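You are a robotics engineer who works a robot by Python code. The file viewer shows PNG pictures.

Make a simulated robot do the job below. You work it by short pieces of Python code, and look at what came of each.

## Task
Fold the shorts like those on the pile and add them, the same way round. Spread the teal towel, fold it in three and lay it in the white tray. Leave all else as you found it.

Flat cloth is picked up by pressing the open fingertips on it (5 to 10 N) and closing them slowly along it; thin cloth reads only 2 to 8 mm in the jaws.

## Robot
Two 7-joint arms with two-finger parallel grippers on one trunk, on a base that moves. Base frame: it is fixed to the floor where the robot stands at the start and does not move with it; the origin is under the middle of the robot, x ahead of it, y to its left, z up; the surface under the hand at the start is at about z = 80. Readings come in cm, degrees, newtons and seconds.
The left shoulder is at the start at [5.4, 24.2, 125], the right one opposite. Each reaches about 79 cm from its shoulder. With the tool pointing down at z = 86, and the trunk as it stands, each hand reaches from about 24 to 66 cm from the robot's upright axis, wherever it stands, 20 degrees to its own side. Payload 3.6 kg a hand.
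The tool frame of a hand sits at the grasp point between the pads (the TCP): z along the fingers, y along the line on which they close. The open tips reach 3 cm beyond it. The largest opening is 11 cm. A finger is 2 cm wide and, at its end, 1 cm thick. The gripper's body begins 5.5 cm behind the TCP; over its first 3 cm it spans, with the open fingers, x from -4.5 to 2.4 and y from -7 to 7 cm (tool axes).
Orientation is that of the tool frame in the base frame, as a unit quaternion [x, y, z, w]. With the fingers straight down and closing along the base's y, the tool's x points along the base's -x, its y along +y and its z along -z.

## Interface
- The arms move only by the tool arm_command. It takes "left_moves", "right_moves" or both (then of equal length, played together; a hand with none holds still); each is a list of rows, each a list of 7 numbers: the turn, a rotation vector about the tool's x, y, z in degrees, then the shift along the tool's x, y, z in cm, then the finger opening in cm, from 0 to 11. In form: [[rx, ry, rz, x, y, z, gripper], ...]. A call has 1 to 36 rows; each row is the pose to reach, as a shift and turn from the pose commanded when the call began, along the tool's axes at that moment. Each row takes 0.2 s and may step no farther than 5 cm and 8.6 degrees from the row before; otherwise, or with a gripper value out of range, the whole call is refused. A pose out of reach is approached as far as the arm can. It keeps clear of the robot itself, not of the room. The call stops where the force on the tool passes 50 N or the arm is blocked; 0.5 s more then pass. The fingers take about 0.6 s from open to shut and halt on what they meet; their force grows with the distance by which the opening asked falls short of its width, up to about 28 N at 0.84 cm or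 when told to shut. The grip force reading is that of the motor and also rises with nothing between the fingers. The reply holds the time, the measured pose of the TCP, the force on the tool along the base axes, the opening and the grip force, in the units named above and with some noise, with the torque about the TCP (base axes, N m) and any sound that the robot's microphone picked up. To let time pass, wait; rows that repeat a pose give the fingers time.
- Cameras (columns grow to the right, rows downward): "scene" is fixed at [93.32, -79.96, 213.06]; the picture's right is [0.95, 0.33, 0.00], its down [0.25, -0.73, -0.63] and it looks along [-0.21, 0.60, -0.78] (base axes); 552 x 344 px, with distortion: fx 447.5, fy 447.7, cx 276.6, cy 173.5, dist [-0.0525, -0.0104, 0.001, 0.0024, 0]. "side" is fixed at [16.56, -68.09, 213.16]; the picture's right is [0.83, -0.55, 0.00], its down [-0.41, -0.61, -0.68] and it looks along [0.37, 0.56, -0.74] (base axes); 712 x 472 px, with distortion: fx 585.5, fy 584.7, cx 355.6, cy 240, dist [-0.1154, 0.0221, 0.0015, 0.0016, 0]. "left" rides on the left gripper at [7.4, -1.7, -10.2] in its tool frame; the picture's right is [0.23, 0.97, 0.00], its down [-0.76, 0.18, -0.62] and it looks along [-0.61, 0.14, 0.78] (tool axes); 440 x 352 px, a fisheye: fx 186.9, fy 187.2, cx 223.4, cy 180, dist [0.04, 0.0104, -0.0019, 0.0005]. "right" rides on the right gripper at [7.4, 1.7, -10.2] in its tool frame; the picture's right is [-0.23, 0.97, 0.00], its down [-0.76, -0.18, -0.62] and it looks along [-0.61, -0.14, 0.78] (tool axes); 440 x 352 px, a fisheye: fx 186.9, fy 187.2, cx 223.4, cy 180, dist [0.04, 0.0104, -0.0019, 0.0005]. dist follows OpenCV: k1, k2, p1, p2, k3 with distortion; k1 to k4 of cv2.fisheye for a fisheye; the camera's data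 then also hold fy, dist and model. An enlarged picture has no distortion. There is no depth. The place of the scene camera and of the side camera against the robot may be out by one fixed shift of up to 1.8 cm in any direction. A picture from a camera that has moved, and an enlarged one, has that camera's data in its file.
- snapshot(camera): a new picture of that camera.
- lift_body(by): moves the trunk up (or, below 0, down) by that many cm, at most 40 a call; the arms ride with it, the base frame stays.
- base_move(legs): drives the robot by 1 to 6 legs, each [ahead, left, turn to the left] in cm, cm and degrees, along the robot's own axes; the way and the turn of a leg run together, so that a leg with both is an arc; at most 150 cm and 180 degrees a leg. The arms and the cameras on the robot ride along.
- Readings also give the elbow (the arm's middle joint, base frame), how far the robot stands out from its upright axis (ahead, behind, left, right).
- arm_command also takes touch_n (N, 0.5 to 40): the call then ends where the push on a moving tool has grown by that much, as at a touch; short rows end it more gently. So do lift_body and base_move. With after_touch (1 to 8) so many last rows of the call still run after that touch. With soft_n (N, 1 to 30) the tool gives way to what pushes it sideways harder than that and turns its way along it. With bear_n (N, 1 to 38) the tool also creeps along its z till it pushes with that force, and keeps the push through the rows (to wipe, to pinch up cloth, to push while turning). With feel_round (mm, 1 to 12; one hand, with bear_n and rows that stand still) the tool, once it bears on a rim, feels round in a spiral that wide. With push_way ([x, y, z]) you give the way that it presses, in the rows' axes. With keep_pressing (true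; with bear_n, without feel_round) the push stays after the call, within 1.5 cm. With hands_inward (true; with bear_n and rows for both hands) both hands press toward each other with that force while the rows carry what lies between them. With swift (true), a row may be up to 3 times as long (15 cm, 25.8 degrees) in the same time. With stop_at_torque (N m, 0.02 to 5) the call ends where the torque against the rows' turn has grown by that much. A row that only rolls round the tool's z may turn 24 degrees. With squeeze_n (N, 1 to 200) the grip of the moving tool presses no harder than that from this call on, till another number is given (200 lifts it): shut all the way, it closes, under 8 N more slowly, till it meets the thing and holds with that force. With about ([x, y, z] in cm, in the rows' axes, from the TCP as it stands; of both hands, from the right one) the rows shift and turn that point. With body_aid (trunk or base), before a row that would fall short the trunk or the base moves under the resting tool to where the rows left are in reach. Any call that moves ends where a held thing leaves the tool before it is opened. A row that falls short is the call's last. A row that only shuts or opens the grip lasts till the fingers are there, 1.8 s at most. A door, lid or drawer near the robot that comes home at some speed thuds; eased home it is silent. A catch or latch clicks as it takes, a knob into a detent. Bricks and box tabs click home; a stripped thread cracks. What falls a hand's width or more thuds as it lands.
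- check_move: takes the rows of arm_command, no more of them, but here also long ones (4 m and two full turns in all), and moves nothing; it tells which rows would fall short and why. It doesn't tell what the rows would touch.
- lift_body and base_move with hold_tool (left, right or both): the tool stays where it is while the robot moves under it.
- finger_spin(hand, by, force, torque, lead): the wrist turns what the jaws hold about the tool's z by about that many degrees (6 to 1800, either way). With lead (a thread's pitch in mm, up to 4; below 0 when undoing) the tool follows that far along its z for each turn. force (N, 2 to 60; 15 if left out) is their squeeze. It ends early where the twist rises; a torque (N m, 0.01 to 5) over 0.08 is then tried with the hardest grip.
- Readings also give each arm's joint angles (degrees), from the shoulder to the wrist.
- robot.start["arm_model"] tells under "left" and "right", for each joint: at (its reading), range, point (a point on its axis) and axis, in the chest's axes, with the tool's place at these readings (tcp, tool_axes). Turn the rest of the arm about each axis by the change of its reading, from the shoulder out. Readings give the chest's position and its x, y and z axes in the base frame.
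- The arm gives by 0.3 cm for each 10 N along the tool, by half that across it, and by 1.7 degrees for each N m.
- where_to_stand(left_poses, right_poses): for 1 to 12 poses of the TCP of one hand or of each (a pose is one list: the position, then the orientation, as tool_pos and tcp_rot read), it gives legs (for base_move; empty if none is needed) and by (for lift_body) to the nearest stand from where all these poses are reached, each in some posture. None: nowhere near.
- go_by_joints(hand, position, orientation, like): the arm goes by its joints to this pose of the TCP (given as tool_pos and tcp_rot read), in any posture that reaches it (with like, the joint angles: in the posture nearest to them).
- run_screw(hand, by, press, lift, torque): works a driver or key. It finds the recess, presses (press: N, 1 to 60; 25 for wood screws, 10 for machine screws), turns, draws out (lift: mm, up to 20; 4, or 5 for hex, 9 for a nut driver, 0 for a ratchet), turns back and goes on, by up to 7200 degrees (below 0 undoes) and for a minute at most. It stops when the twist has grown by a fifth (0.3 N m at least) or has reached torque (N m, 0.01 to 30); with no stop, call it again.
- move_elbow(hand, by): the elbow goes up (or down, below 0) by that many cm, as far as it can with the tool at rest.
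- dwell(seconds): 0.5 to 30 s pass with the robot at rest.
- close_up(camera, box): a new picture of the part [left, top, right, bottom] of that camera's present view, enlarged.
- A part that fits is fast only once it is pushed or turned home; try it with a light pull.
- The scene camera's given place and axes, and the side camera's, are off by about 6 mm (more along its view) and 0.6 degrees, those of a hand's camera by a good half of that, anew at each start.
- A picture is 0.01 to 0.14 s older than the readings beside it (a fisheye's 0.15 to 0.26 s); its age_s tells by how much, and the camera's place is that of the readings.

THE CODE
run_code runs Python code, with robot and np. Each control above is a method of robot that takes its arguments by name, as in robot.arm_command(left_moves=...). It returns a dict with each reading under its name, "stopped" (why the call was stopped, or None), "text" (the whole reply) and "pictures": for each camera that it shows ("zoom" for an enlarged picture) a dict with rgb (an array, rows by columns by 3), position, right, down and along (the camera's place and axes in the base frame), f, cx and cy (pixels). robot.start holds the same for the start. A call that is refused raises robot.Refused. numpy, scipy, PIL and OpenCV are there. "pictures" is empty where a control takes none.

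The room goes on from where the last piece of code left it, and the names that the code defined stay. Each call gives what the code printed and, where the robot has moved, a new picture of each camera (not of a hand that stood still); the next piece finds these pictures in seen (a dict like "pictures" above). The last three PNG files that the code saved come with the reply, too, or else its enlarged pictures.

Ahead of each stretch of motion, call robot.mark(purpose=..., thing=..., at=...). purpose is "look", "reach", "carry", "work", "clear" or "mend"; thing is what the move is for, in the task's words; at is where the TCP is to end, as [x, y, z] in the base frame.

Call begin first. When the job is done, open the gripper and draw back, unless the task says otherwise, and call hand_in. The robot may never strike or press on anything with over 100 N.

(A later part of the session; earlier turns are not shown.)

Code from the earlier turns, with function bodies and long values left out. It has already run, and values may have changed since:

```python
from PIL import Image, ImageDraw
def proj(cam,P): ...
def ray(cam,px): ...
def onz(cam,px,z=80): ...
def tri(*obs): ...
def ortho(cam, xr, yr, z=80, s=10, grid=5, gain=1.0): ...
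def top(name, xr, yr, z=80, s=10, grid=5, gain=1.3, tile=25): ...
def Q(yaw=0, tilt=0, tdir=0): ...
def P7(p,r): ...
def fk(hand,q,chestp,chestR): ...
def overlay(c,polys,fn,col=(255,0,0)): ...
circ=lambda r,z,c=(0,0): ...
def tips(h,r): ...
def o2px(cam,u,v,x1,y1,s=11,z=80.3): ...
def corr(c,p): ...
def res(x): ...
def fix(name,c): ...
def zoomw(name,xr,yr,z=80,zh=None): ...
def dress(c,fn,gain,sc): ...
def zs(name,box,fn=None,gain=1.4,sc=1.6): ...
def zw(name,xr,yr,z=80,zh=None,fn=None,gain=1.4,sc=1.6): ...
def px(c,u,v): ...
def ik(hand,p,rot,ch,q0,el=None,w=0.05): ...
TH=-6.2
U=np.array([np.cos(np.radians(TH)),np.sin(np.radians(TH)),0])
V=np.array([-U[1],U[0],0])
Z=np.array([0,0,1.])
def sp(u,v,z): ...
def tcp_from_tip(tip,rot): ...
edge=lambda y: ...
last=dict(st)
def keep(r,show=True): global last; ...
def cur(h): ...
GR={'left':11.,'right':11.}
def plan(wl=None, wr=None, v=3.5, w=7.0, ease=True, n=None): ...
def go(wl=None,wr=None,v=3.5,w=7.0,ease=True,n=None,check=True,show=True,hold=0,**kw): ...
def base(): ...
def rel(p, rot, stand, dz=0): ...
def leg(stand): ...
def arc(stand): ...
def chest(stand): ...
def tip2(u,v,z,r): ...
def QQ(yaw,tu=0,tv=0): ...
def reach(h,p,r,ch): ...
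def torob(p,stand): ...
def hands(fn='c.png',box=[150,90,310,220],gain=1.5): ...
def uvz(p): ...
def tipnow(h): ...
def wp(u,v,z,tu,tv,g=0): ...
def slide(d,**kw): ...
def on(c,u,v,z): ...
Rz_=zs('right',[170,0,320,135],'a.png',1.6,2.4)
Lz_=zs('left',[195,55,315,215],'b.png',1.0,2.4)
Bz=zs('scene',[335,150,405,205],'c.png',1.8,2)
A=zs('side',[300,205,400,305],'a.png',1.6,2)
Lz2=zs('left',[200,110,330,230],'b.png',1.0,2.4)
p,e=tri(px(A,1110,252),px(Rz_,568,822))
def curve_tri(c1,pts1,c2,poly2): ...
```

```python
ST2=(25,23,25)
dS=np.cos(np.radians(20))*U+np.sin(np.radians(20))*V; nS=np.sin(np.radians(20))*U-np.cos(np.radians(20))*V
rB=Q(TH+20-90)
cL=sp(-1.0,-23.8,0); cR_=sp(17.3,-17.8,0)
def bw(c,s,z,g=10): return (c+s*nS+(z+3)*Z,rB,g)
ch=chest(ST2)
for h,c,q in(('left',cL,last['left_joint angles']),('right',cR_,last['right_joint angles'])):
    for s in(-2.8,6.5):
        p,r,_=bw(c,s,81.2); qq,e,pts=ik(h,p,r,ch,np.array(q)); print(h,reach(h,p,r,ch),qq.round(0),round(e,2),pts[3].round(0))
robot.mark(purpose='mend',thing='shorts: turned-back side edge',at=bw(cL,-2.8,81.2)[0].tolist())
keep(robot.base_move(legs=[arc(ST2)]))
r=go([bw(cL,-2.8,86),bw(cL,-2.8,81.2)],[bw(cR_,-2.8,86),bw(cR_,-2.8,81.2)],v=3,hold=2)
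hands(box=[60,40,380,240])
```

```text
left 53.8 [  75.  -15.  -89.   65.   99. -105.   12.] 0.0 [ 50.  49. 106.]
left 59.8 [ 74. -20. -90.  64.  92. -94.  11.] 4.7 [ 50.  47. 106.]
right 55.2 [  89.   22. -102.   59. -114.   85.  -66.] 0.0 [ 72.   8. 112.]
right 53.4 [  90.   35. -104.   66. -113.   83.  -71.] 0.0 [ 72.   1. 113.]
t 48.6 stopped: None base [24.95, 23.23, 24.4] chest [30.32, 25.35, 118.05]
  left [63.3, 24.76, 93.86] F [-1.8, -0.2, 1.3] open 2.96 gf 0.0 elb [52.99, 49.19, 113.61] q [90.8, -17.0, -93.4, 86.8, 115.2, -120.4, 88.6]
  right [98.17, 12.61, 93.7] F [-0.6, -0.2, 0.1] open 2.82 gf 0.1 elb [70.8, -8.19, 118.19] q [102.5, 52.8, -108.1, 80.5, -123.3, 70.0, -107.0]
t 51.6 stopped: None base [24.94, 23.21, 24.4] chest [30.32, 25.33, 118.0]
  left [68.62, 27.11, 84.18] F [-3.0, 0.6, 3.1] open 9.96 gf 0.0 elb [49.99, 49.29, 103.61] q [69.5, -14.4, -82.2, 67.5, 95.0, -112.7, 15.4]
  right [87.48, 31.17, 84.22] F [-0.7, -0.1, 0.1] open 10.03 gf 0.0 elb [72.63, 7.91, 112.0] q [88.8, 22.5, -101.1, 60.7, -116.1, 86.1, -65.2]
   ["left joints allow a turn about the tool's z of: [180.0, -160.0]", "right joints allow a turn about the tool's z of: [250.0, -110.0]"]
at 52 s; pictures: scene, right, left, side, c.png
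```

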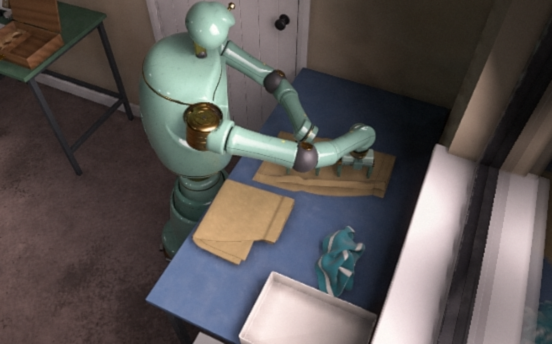

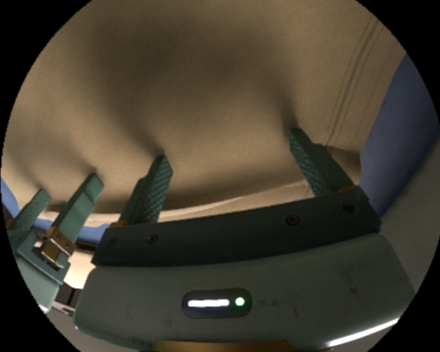

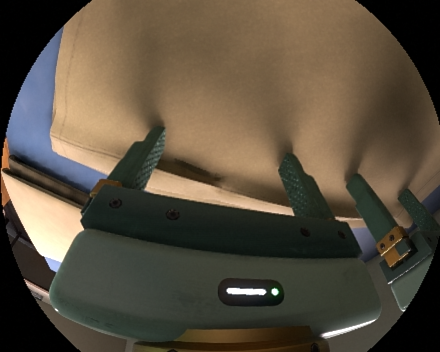

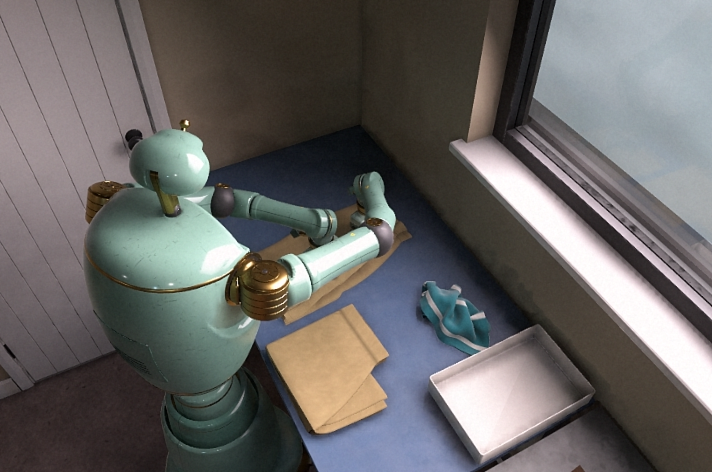

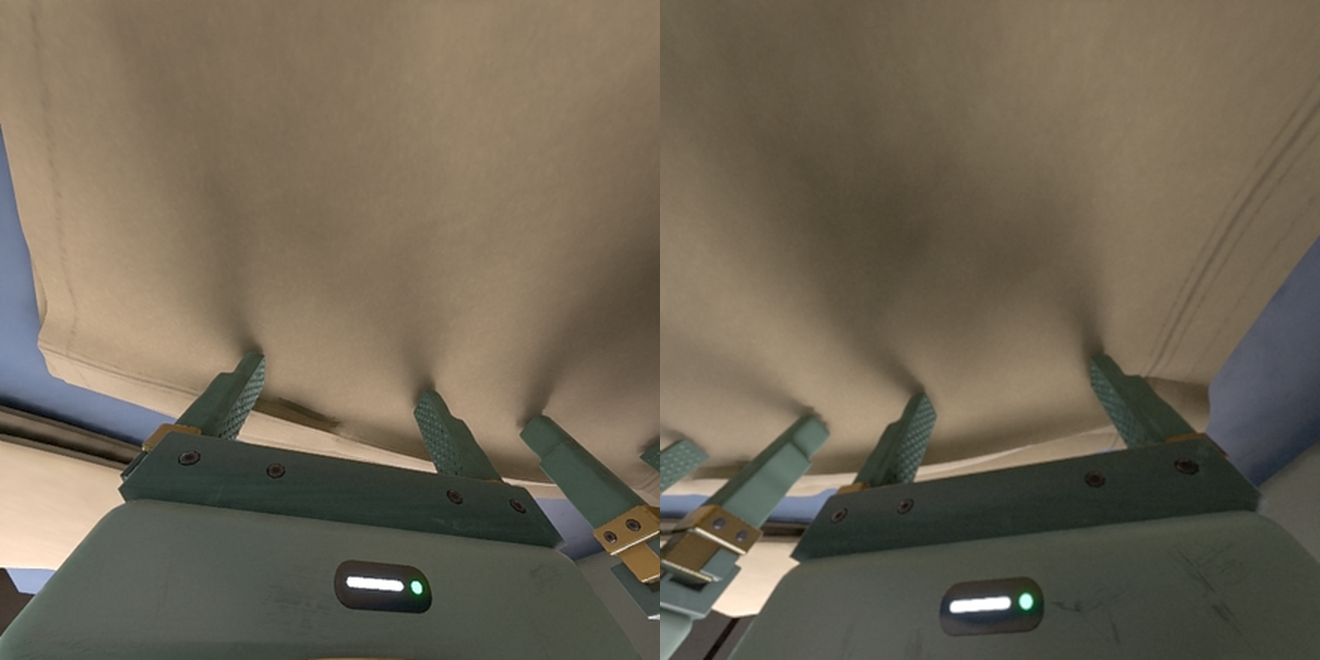

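```python
def bw2(c,s,z,t,g=10):
    r=Q(TH+20-90,t,TH+20-90); return (tcp_from_tip(c+s*nS+z*Z,r),r,g)
print(bw2(cL,0,81,20)[1].as_matrix()[:,2],nS)
path=[(-0.8,81.4,6),(2.5,81.9,15),(5.3,81.8,22),(7.0,82.0,26),(7.5,86.5,26)]
pathR=[(-0.8,81.25,2),(2.5,81.7,6),(5.3,81.6,10),(7.0,81.8,12),(7.5,86.5,12)]
robot.mark(purpose='mend',thing='shorts: turned-back side edge',at=bw2(cL,*path[-1])[0].tolist())
r=go([bw2(cL,*p) for p in path],[bw2(cR_,*p) for p in pathR],v=1.3,w=4)
hands(box=[20,0,420,260])
top('scene',(45,107),(10,60),s=14,tile=40,z=80.8,gain=1.5).save('a.png')
top('side',(45,107),(10,60),s=14,tile=40,z=80.8,gain=1.5).save('b.png')
```

```text
[ 0.08158325 -0.33214749 -0.93969262] [ 0.23853346 -0.97113428  0.        ]
t 55.1 stopped: None base [24.94, 23.21, 24.4] chest [30.32, 25.31, 118.0]
  left [70.86, 18.43, 89.23] F [-2.3, 1.1, 1.7] open 9.96 gf 0.2 elb [49.41, 47.69, 102.5] q [65.5, -17.0, -71.8, 69.1, 87.4, -92.9, 3.5]
  right [89.8, 21.69, 89.41] F [-0.6, 0.1, 0.2] open 10.03 gf 0.1 elb [73.29, 2.6, 116.89] q [99.2, 32.2, -110.0, 70.8, -120.2, 96.3, -68.9]
   ["left joints allow a turn about the tool's z of: [170.0, -170.0]", "right joints allow a turn about the tool's z of: [260.0, -100.0]"]
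at 55 s; pictures: scene, right, left, side, c.png, a.png, b.png
```

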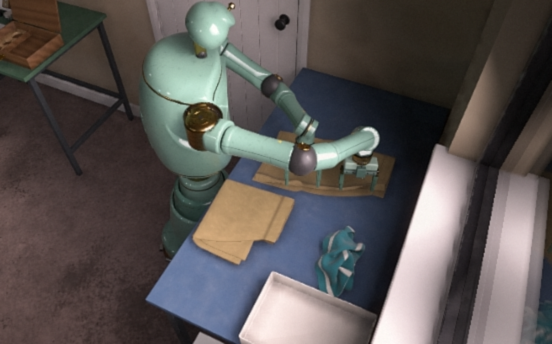

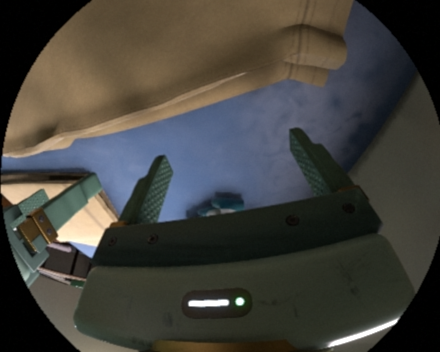

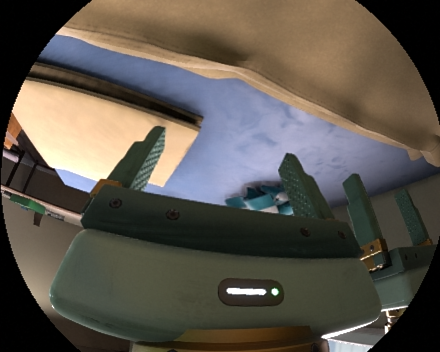

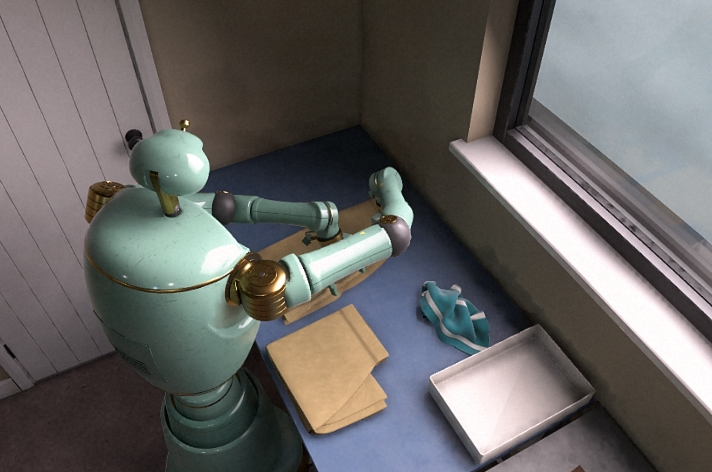

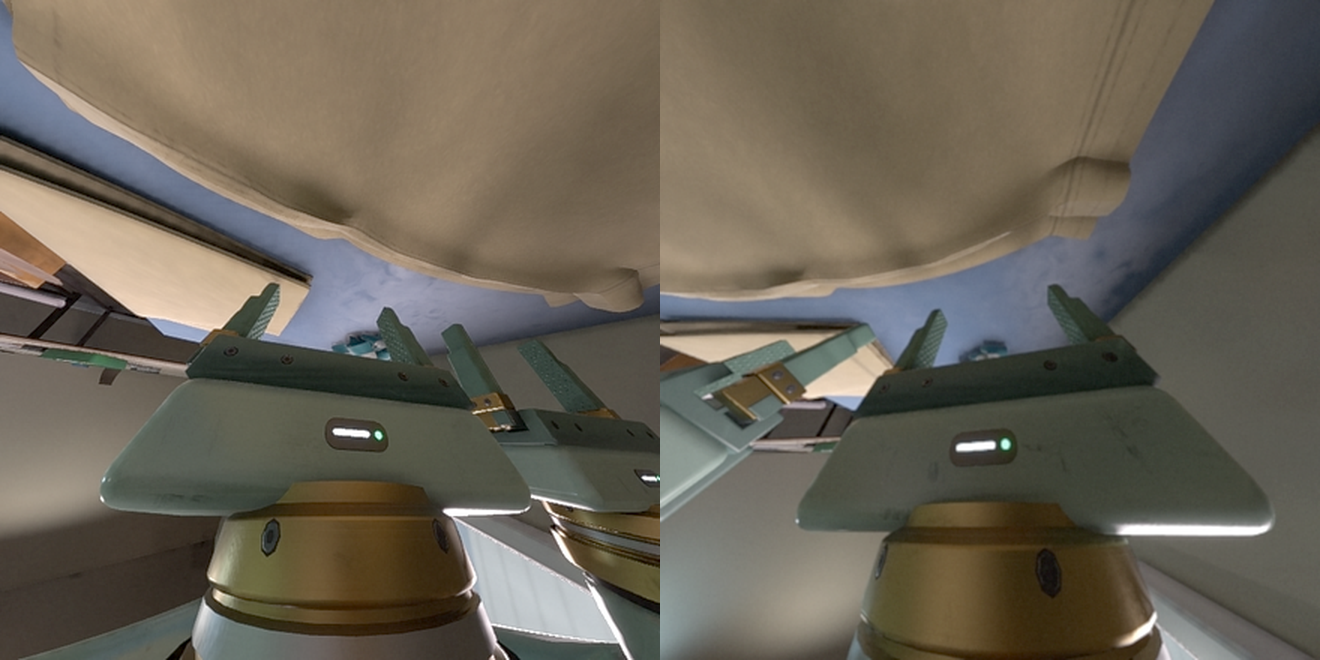

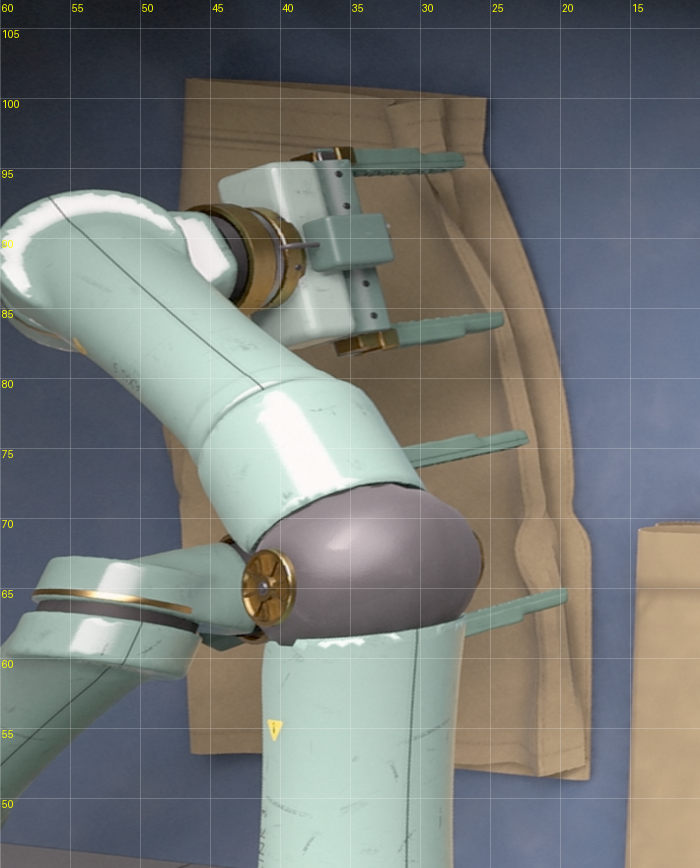

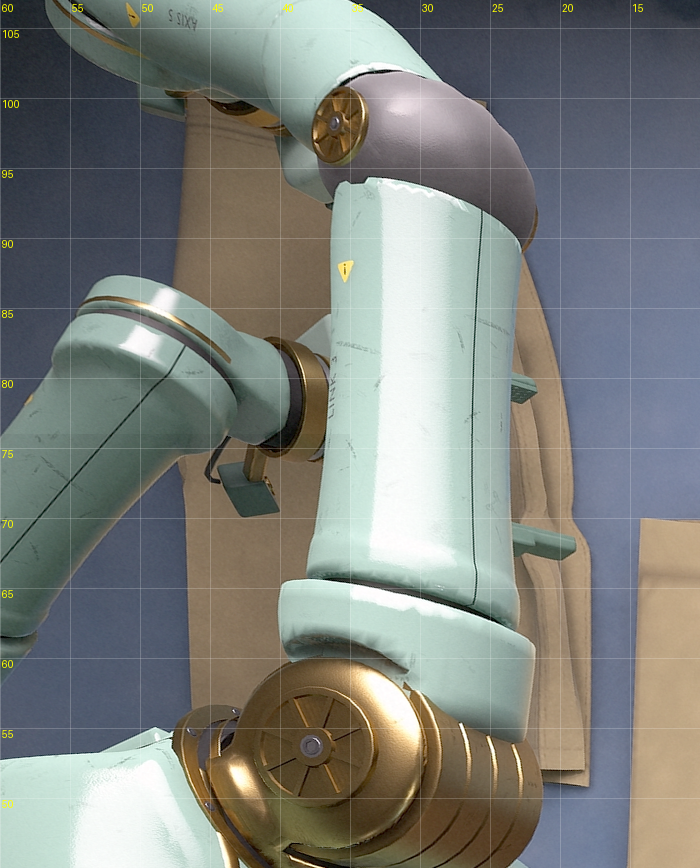

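```python
Bz=zs('scene',[245,150,325,205],'a.png',1.6,2.6)
Bz2=zs('scene',[320,150,400,205],'b.png',1.8,2.6)
Rz_=zs('right',[150,0,370,130],'c.png',1.6,2.6)
```

```text
at 55 s; pictures: a.png, b.png, c.png
```

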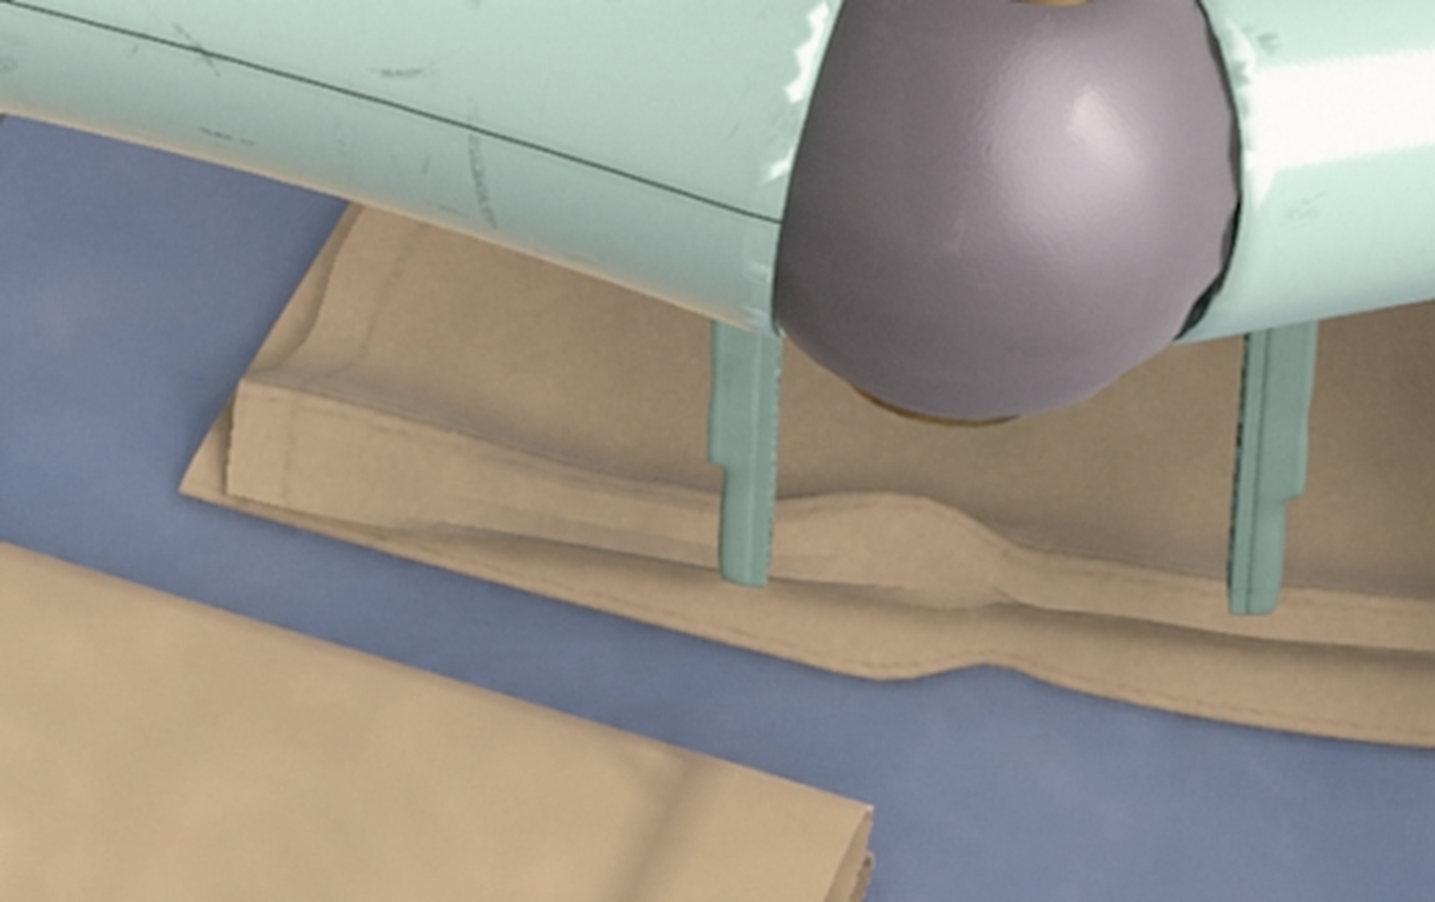

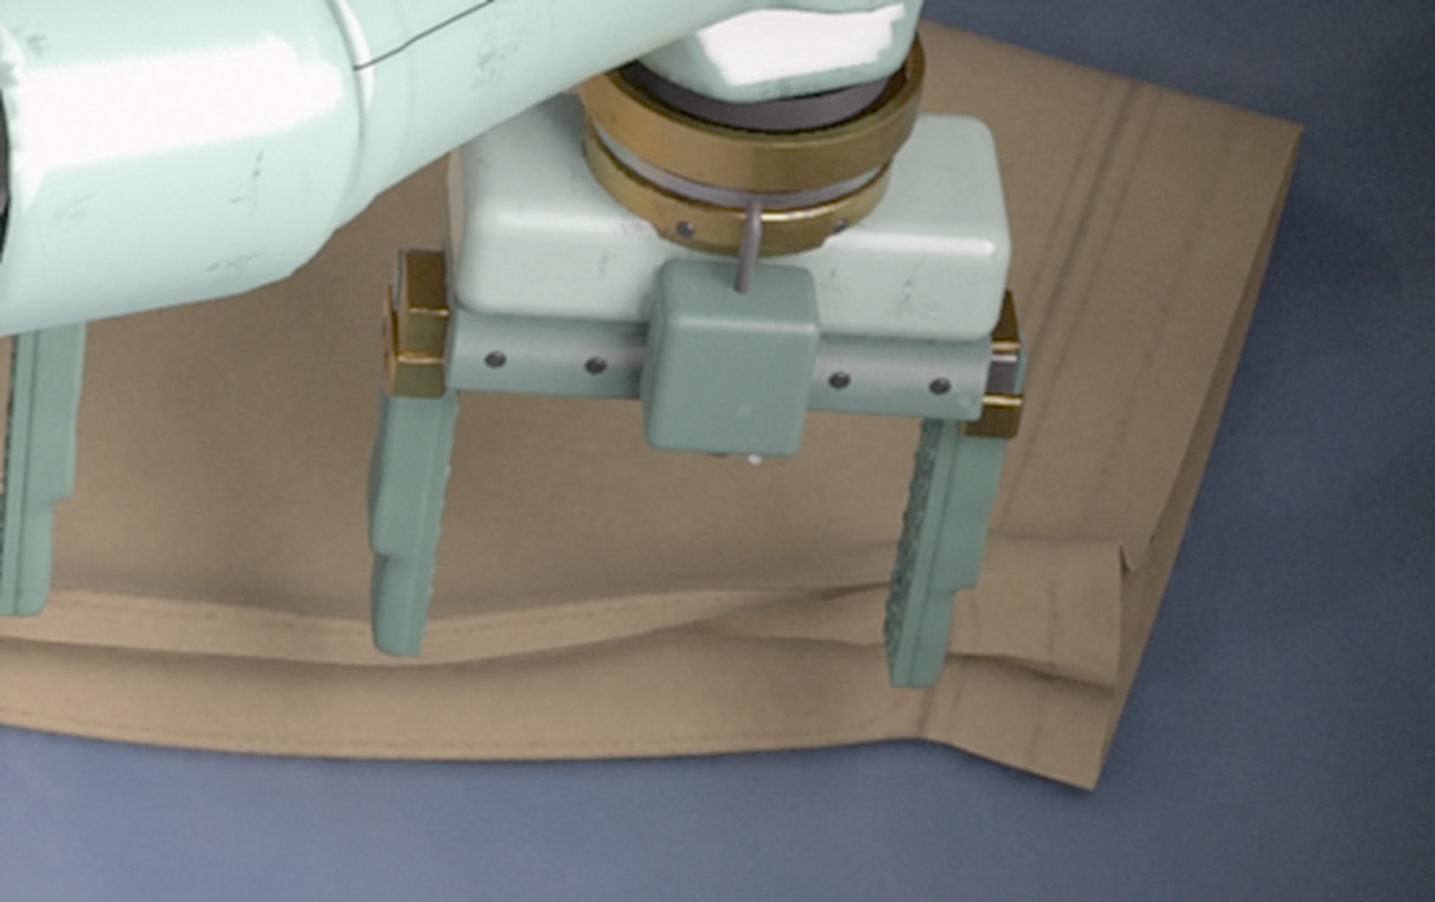

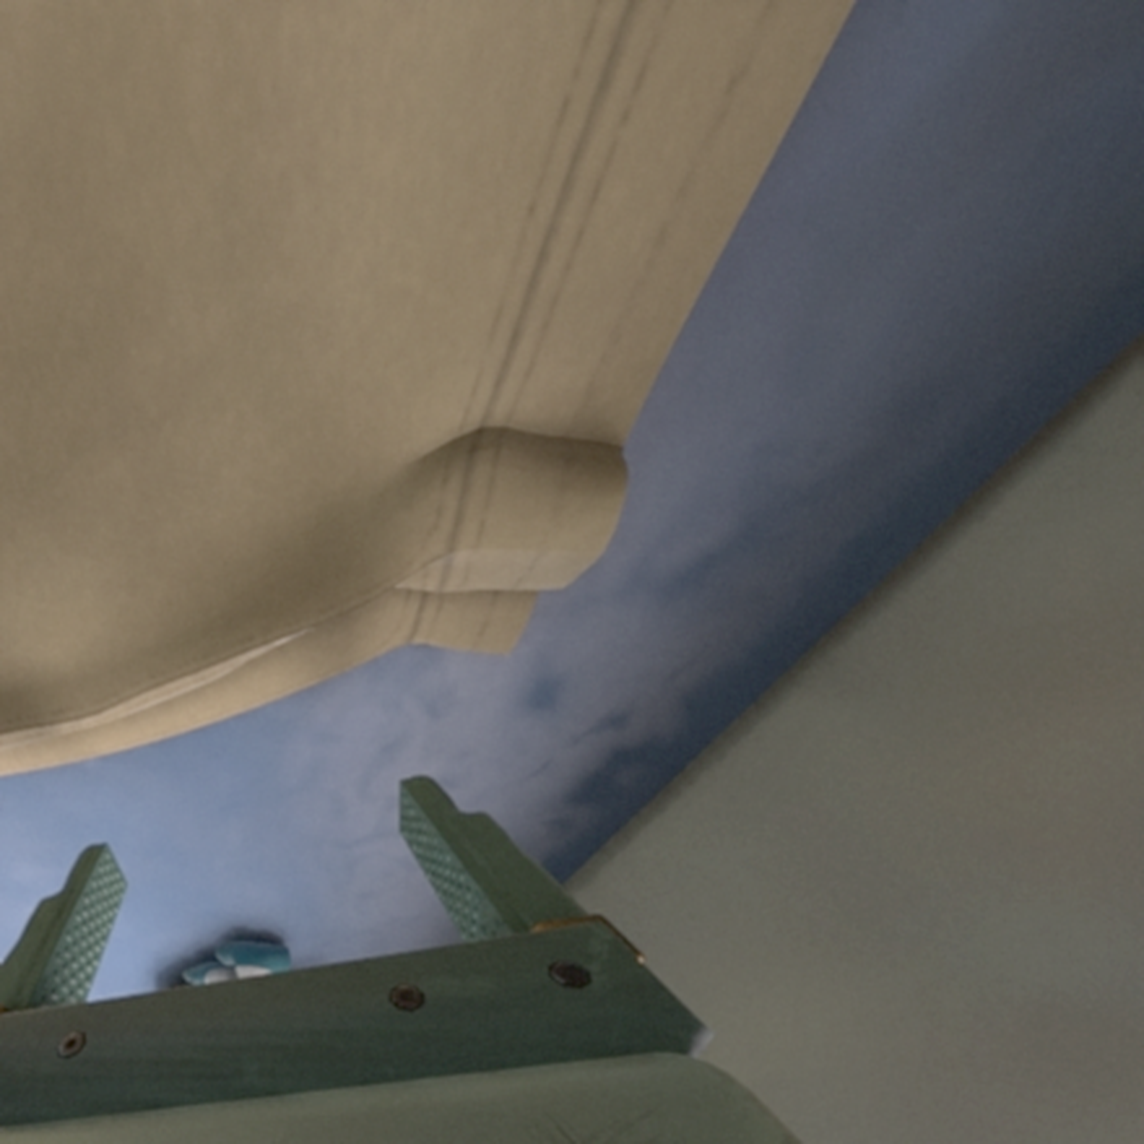

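```python
T2=-4.5; r2=Q(T2-90)
gL=np.array([74.0,43.6,0]); gR=np.array([72.55,25.2,0])
robot.mark(purpose='reach',thing='shorts, both ends of the crotch line',at=(gL+85*Z).tolist())
pl,rl=cur('left'); pr,rr=cur('right')
r=go([(np.array([71.5,33,91]),Q(T2-85,10,T2-85),9),(gL+89*Z,r2,8)],[(np.array([86,20,91]),Q(T2-82,5,T2-82),9),(gR+89*Z,r2,8)],v=3)
hands(box=[60,20,380,240])
top('scene',(45,107),(10,60),s=14,tile=40,z=81,gain=1.5).save('a.png')
a=ortho(robot.snapshot(camera='left')['pictures']['left'],(48,104),(30,58),s=14,z=81.2,gain=1.3); b=ortho(robot.snapshot(camera='right')['pictures']['right'],(48,104),(12,45),s=14,z=81.2,gain=1.3)
im=Image.new('RGB',(a.width+b.width,a.height)); im.paste(a,(0,0)); im.paste(b,(a.width,0)); im.save('b.png')
```

```text
t 58.4 stopped: None base [24.94, 23.21, 24.4] chest [30.32, 25.33, 118.0]
  left [74.0, 43.68, 88.89] F [-2.8, 1.0, 2.7] open 7.96 gf 0.0 elb [49.21, 58.8, 106.52] q [76.2, 2.2, -72.7, 67.8, 102.7, -117.3, -18.8]
  right [72.53, 25.19, 88.97] F [-1.0, 0.1, 0.5] open 8.02 gf 0.1 elb [72.4, -3.0, 114.71] q [93.2, 42.7, -101.3, 112.5, -127.6, 92.8, -17.5]
   ["left joints allow a turn about the tool's z of: [150.0, -220.0]", "right joints allow a turn about the tool's z of: [210.0, -160.0]"]
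at 58 s; pictures: scene, right, left, side, c.png, a.png, b.png
```

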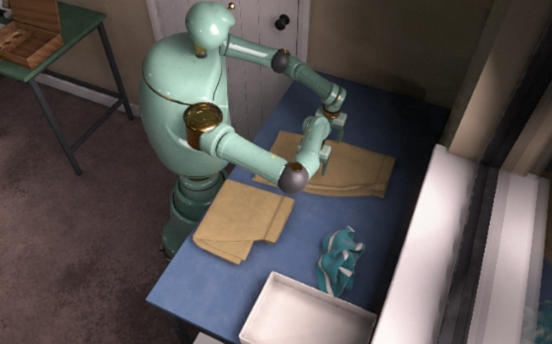

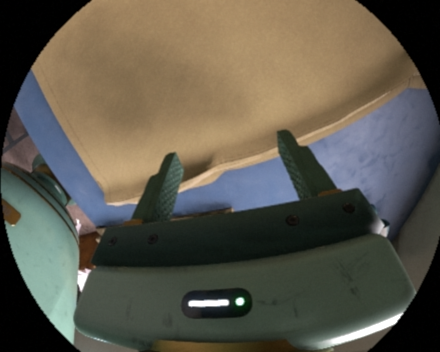

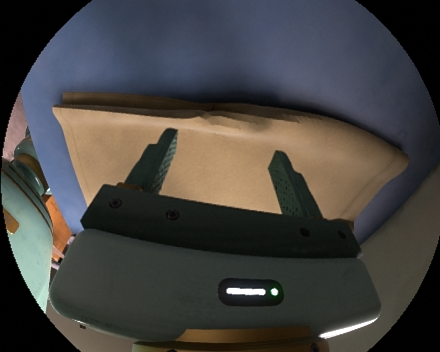

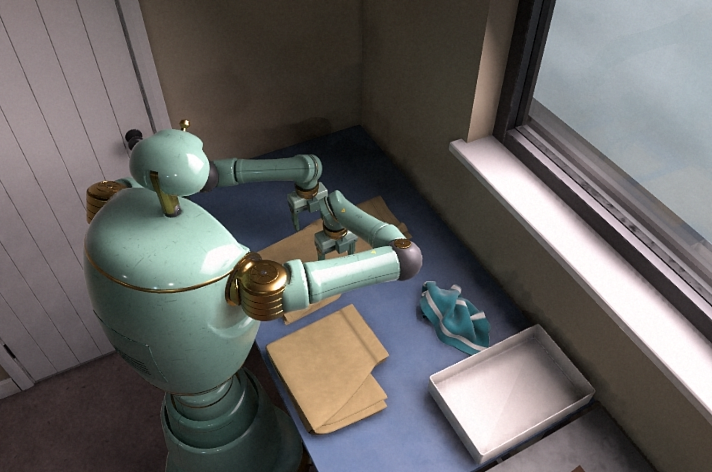

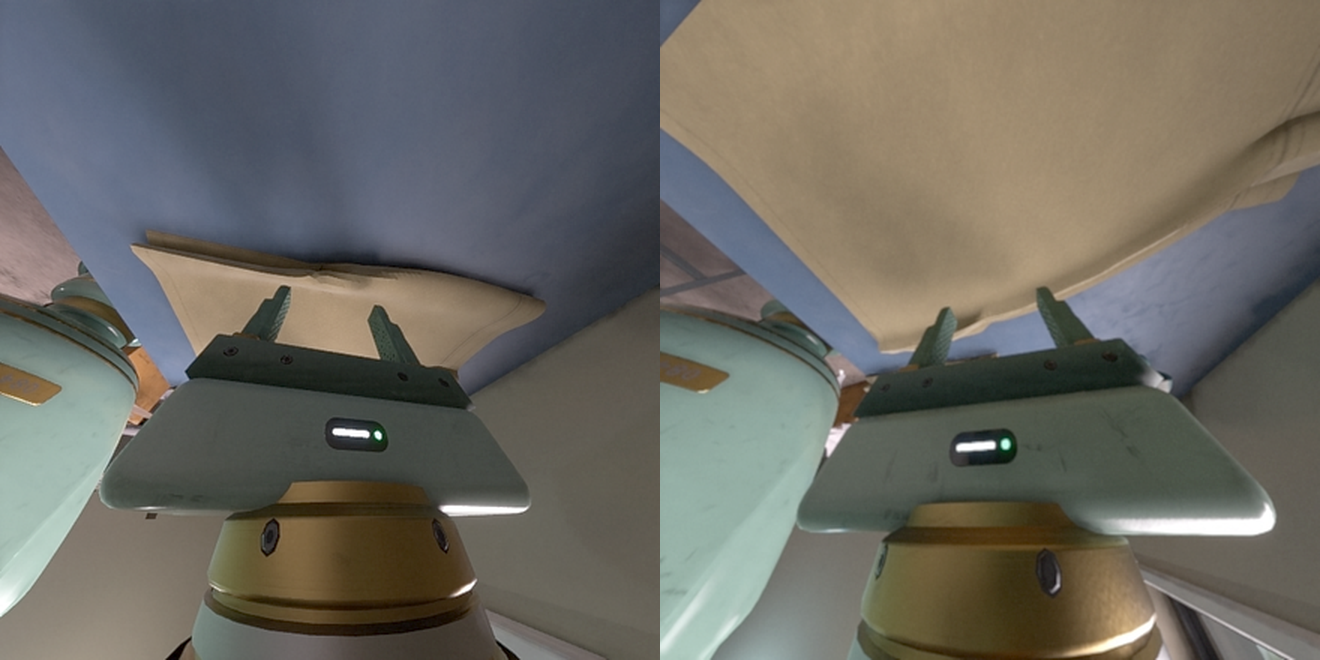

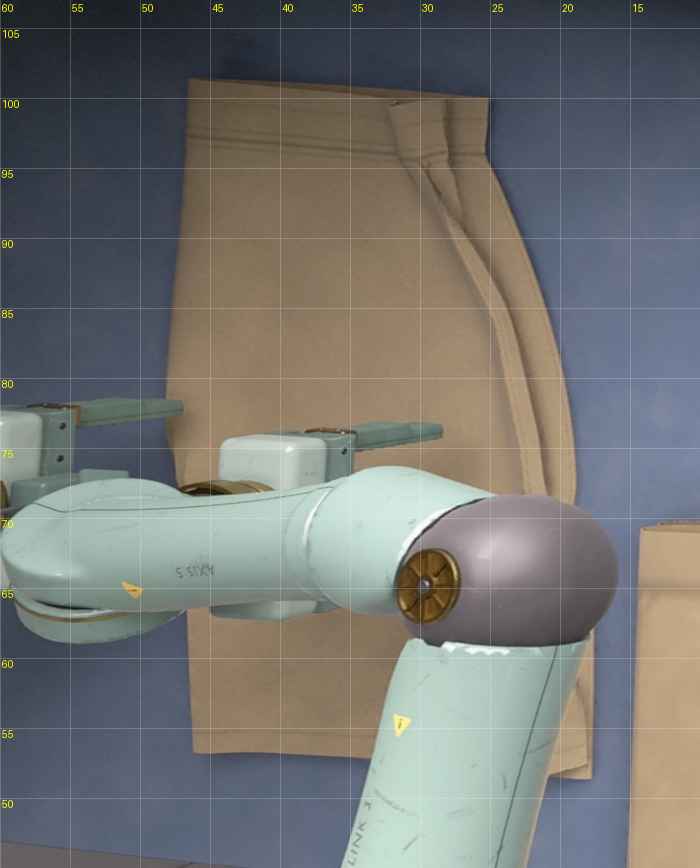

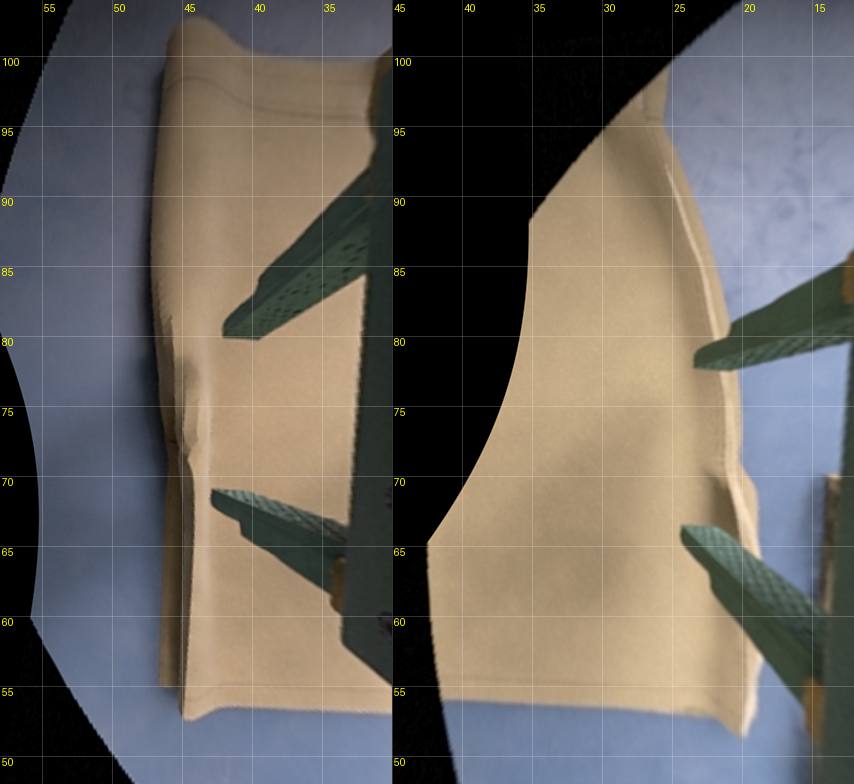

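```python
zs('left',[120,70,330,170],'a.png',1.4,2.6)
gL=np.array([73.95,43.0,0]); gR=np.array([72.55,25.4,0])
F0={h:np.array(last[h+'_force']) for h in('left','right')}
robot.mark(purpose='reach',thing='shorts, both ends of the crotch line',at=(gL+83.8*Z).tolist())
r=go([(gL+84.15*Z,r2,8)],[(gR+84.15*Z,r2,8)],v=1.8)
rows=[[0,0,0,0,0,0,8]]*8
keep(robot.arm_command(left_moves=rows,right_moves=rows,bear_n=10))
hands(box=[100,60,350,220])
```

```text
t 59.9 stopped: None base [24.94, 23.21, 24.4] chest [30.31, 25.32, 118.0]
  left [73.95, 42.91, 84.1] F [-2.7, 0.6, 2.2] open 7.96 gf 0.1 elb [48.8, 57.2, 104.2] q [71.7, 0.0, -73.9, 63.3, 94.7, -110.9, -23.7]
  right [72.54, 25.41, 84.13] F [-0.9, 0.3, 0.2] open 8.02 gf 0.1 elb [72.22, -2.07, 111.99] q [87.3, 40.7, -102.9, 108.3, -130.9, 87.7, -15.9]
   ["left joints allow a turn about the tool's z of: [140.0, -200.0]", "right joints allow a turn about the tool's z of: [210.0, -170.0]"]
t 61.6 stopped: None base [24.94, 23.21, 24.4] chest [30.19, 25.29, 118.02]
  left [73.92, 42.99, 83.55] F [-3.4, 1.6, 10.0] open 7.96 gf 0.0 elb [48.7, 57.0, 103.99] q [71.2, -0.3, -74.0, 62.3, 93.7, -109.9, -24.8]
  right [72.58, 25.43, 83.41] F [0.7, -1.0, 9.3] open 8.02 gf 0.1 elb [72.2, -2.0, 111.6] q [86.4, 40.4, -103.1, 107.6, -131.6, 86.9, -15.7]
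   ["left joints allow a turn about the tool's z of: [140.0, -200.0]", "right joints allow a turn about the tool's z of: [210.0, -170.0]"]
at 62 s; pictures: scene, right, left, side, a.png, c.png
```

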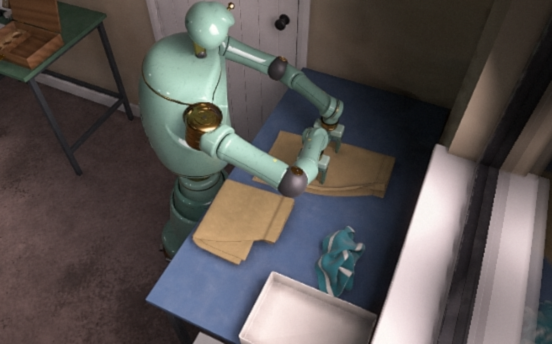

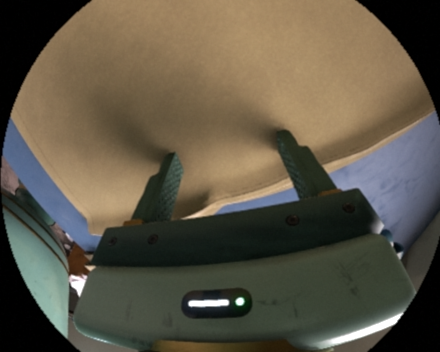

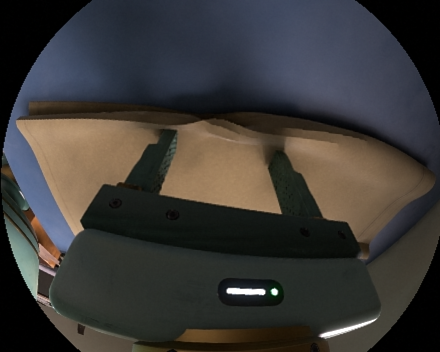

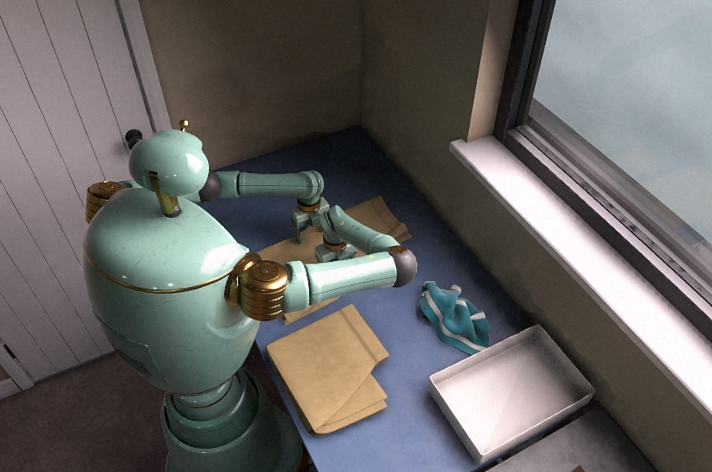

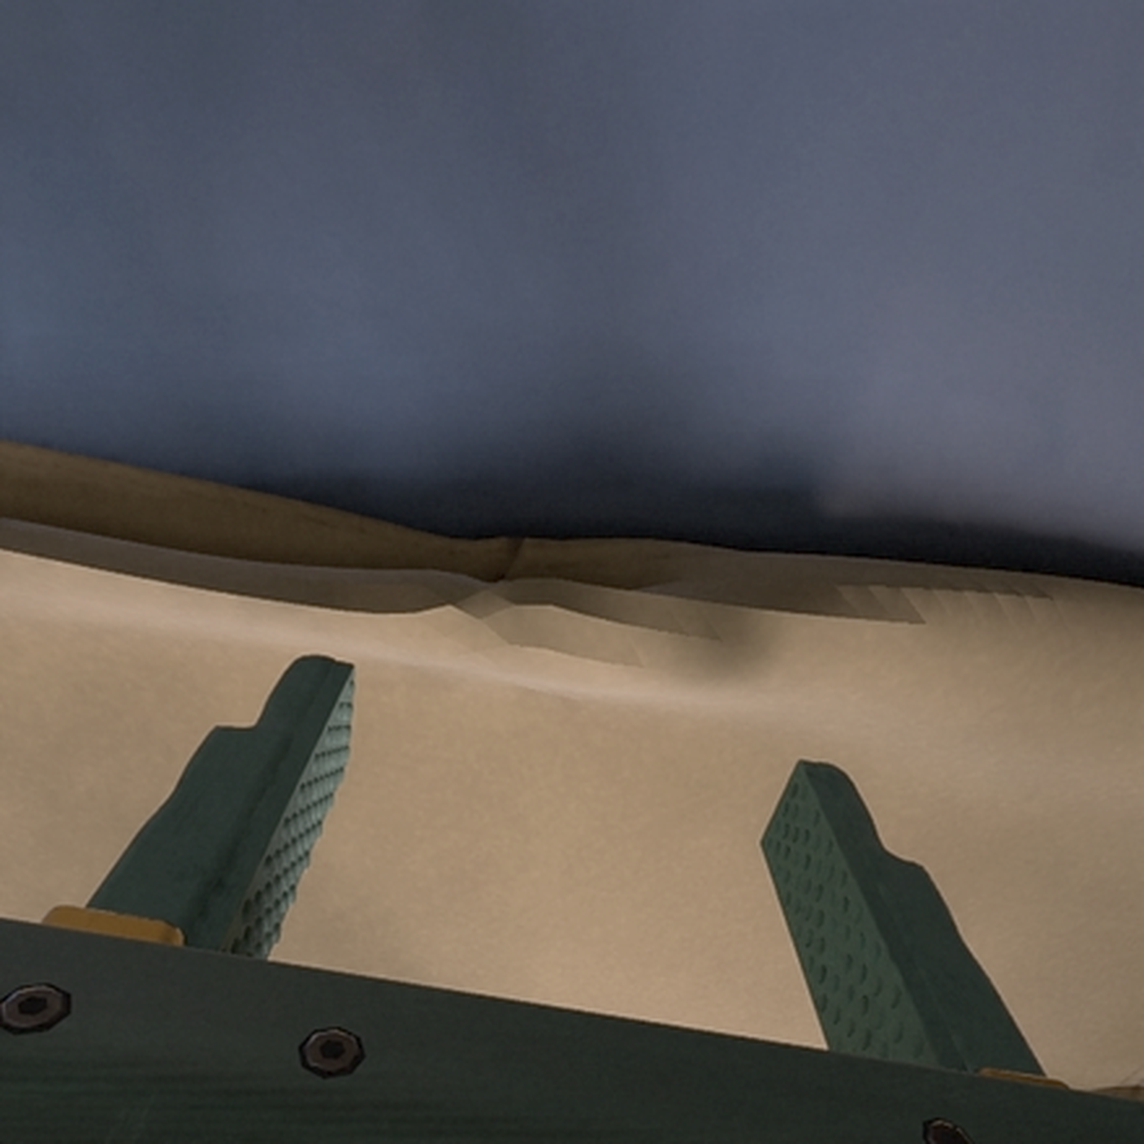

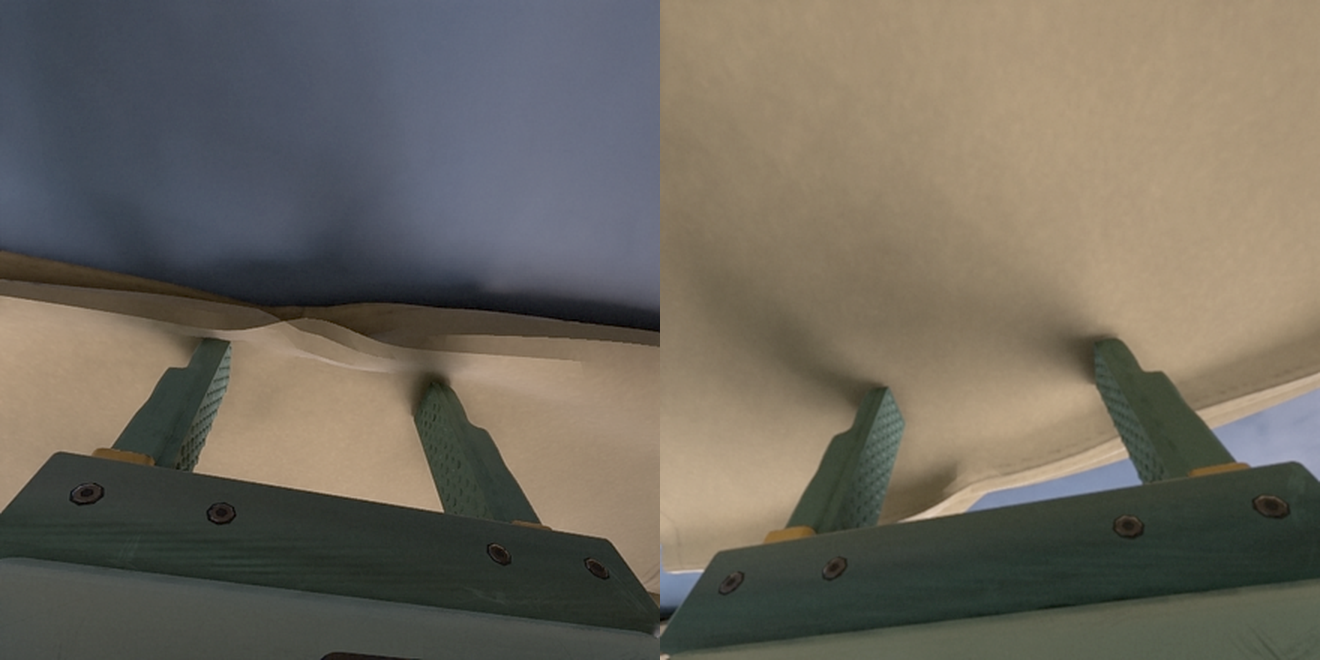

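```python
n=16
rows=[[0,0,0,0,0,0,max(0,8*(1-(i+1)/n))] for i in range(n+3)]
keep(robot.arm_command(left_moves=rows,right_moves=rows,bear_n=10)); GR.update(left=0,right=0)
hands(box=[100,50,350,220])
zs('scene',[245,120,405,210],'a.png',1.6,2.6);
```

```text
t 73.2 stopped: None base [24.94, 23.21, 24.4] chest [30.17, 25.29, 118.02]
  left [73.92, 42.86, 83.68] F [-2.9, 0.6, 10.1] open 0.85 gf 13.2 elb [48.82, 57.0, 104.01] q [71.3, -0.4, -74.0, 62.5, 93.6, -110.2, -24.7]
  right [72.6, 25.47, 83.45] F [-1.0, 0.3, 10.4] open 0.88 gf 27.4 elb [72.1, -2.0, 111.59] q [86.4, 40.4, -102.9, 107.3, -131.0, 86.8, -16.2]
   ["left joints allow a turn about the tool's z of: [140.0, -200.0]", "right joints allow a turn about the tool's z of: [210.0, -170.0]"]
at 73 s; pictures: scene, right, left, side, c.png, a.png
```

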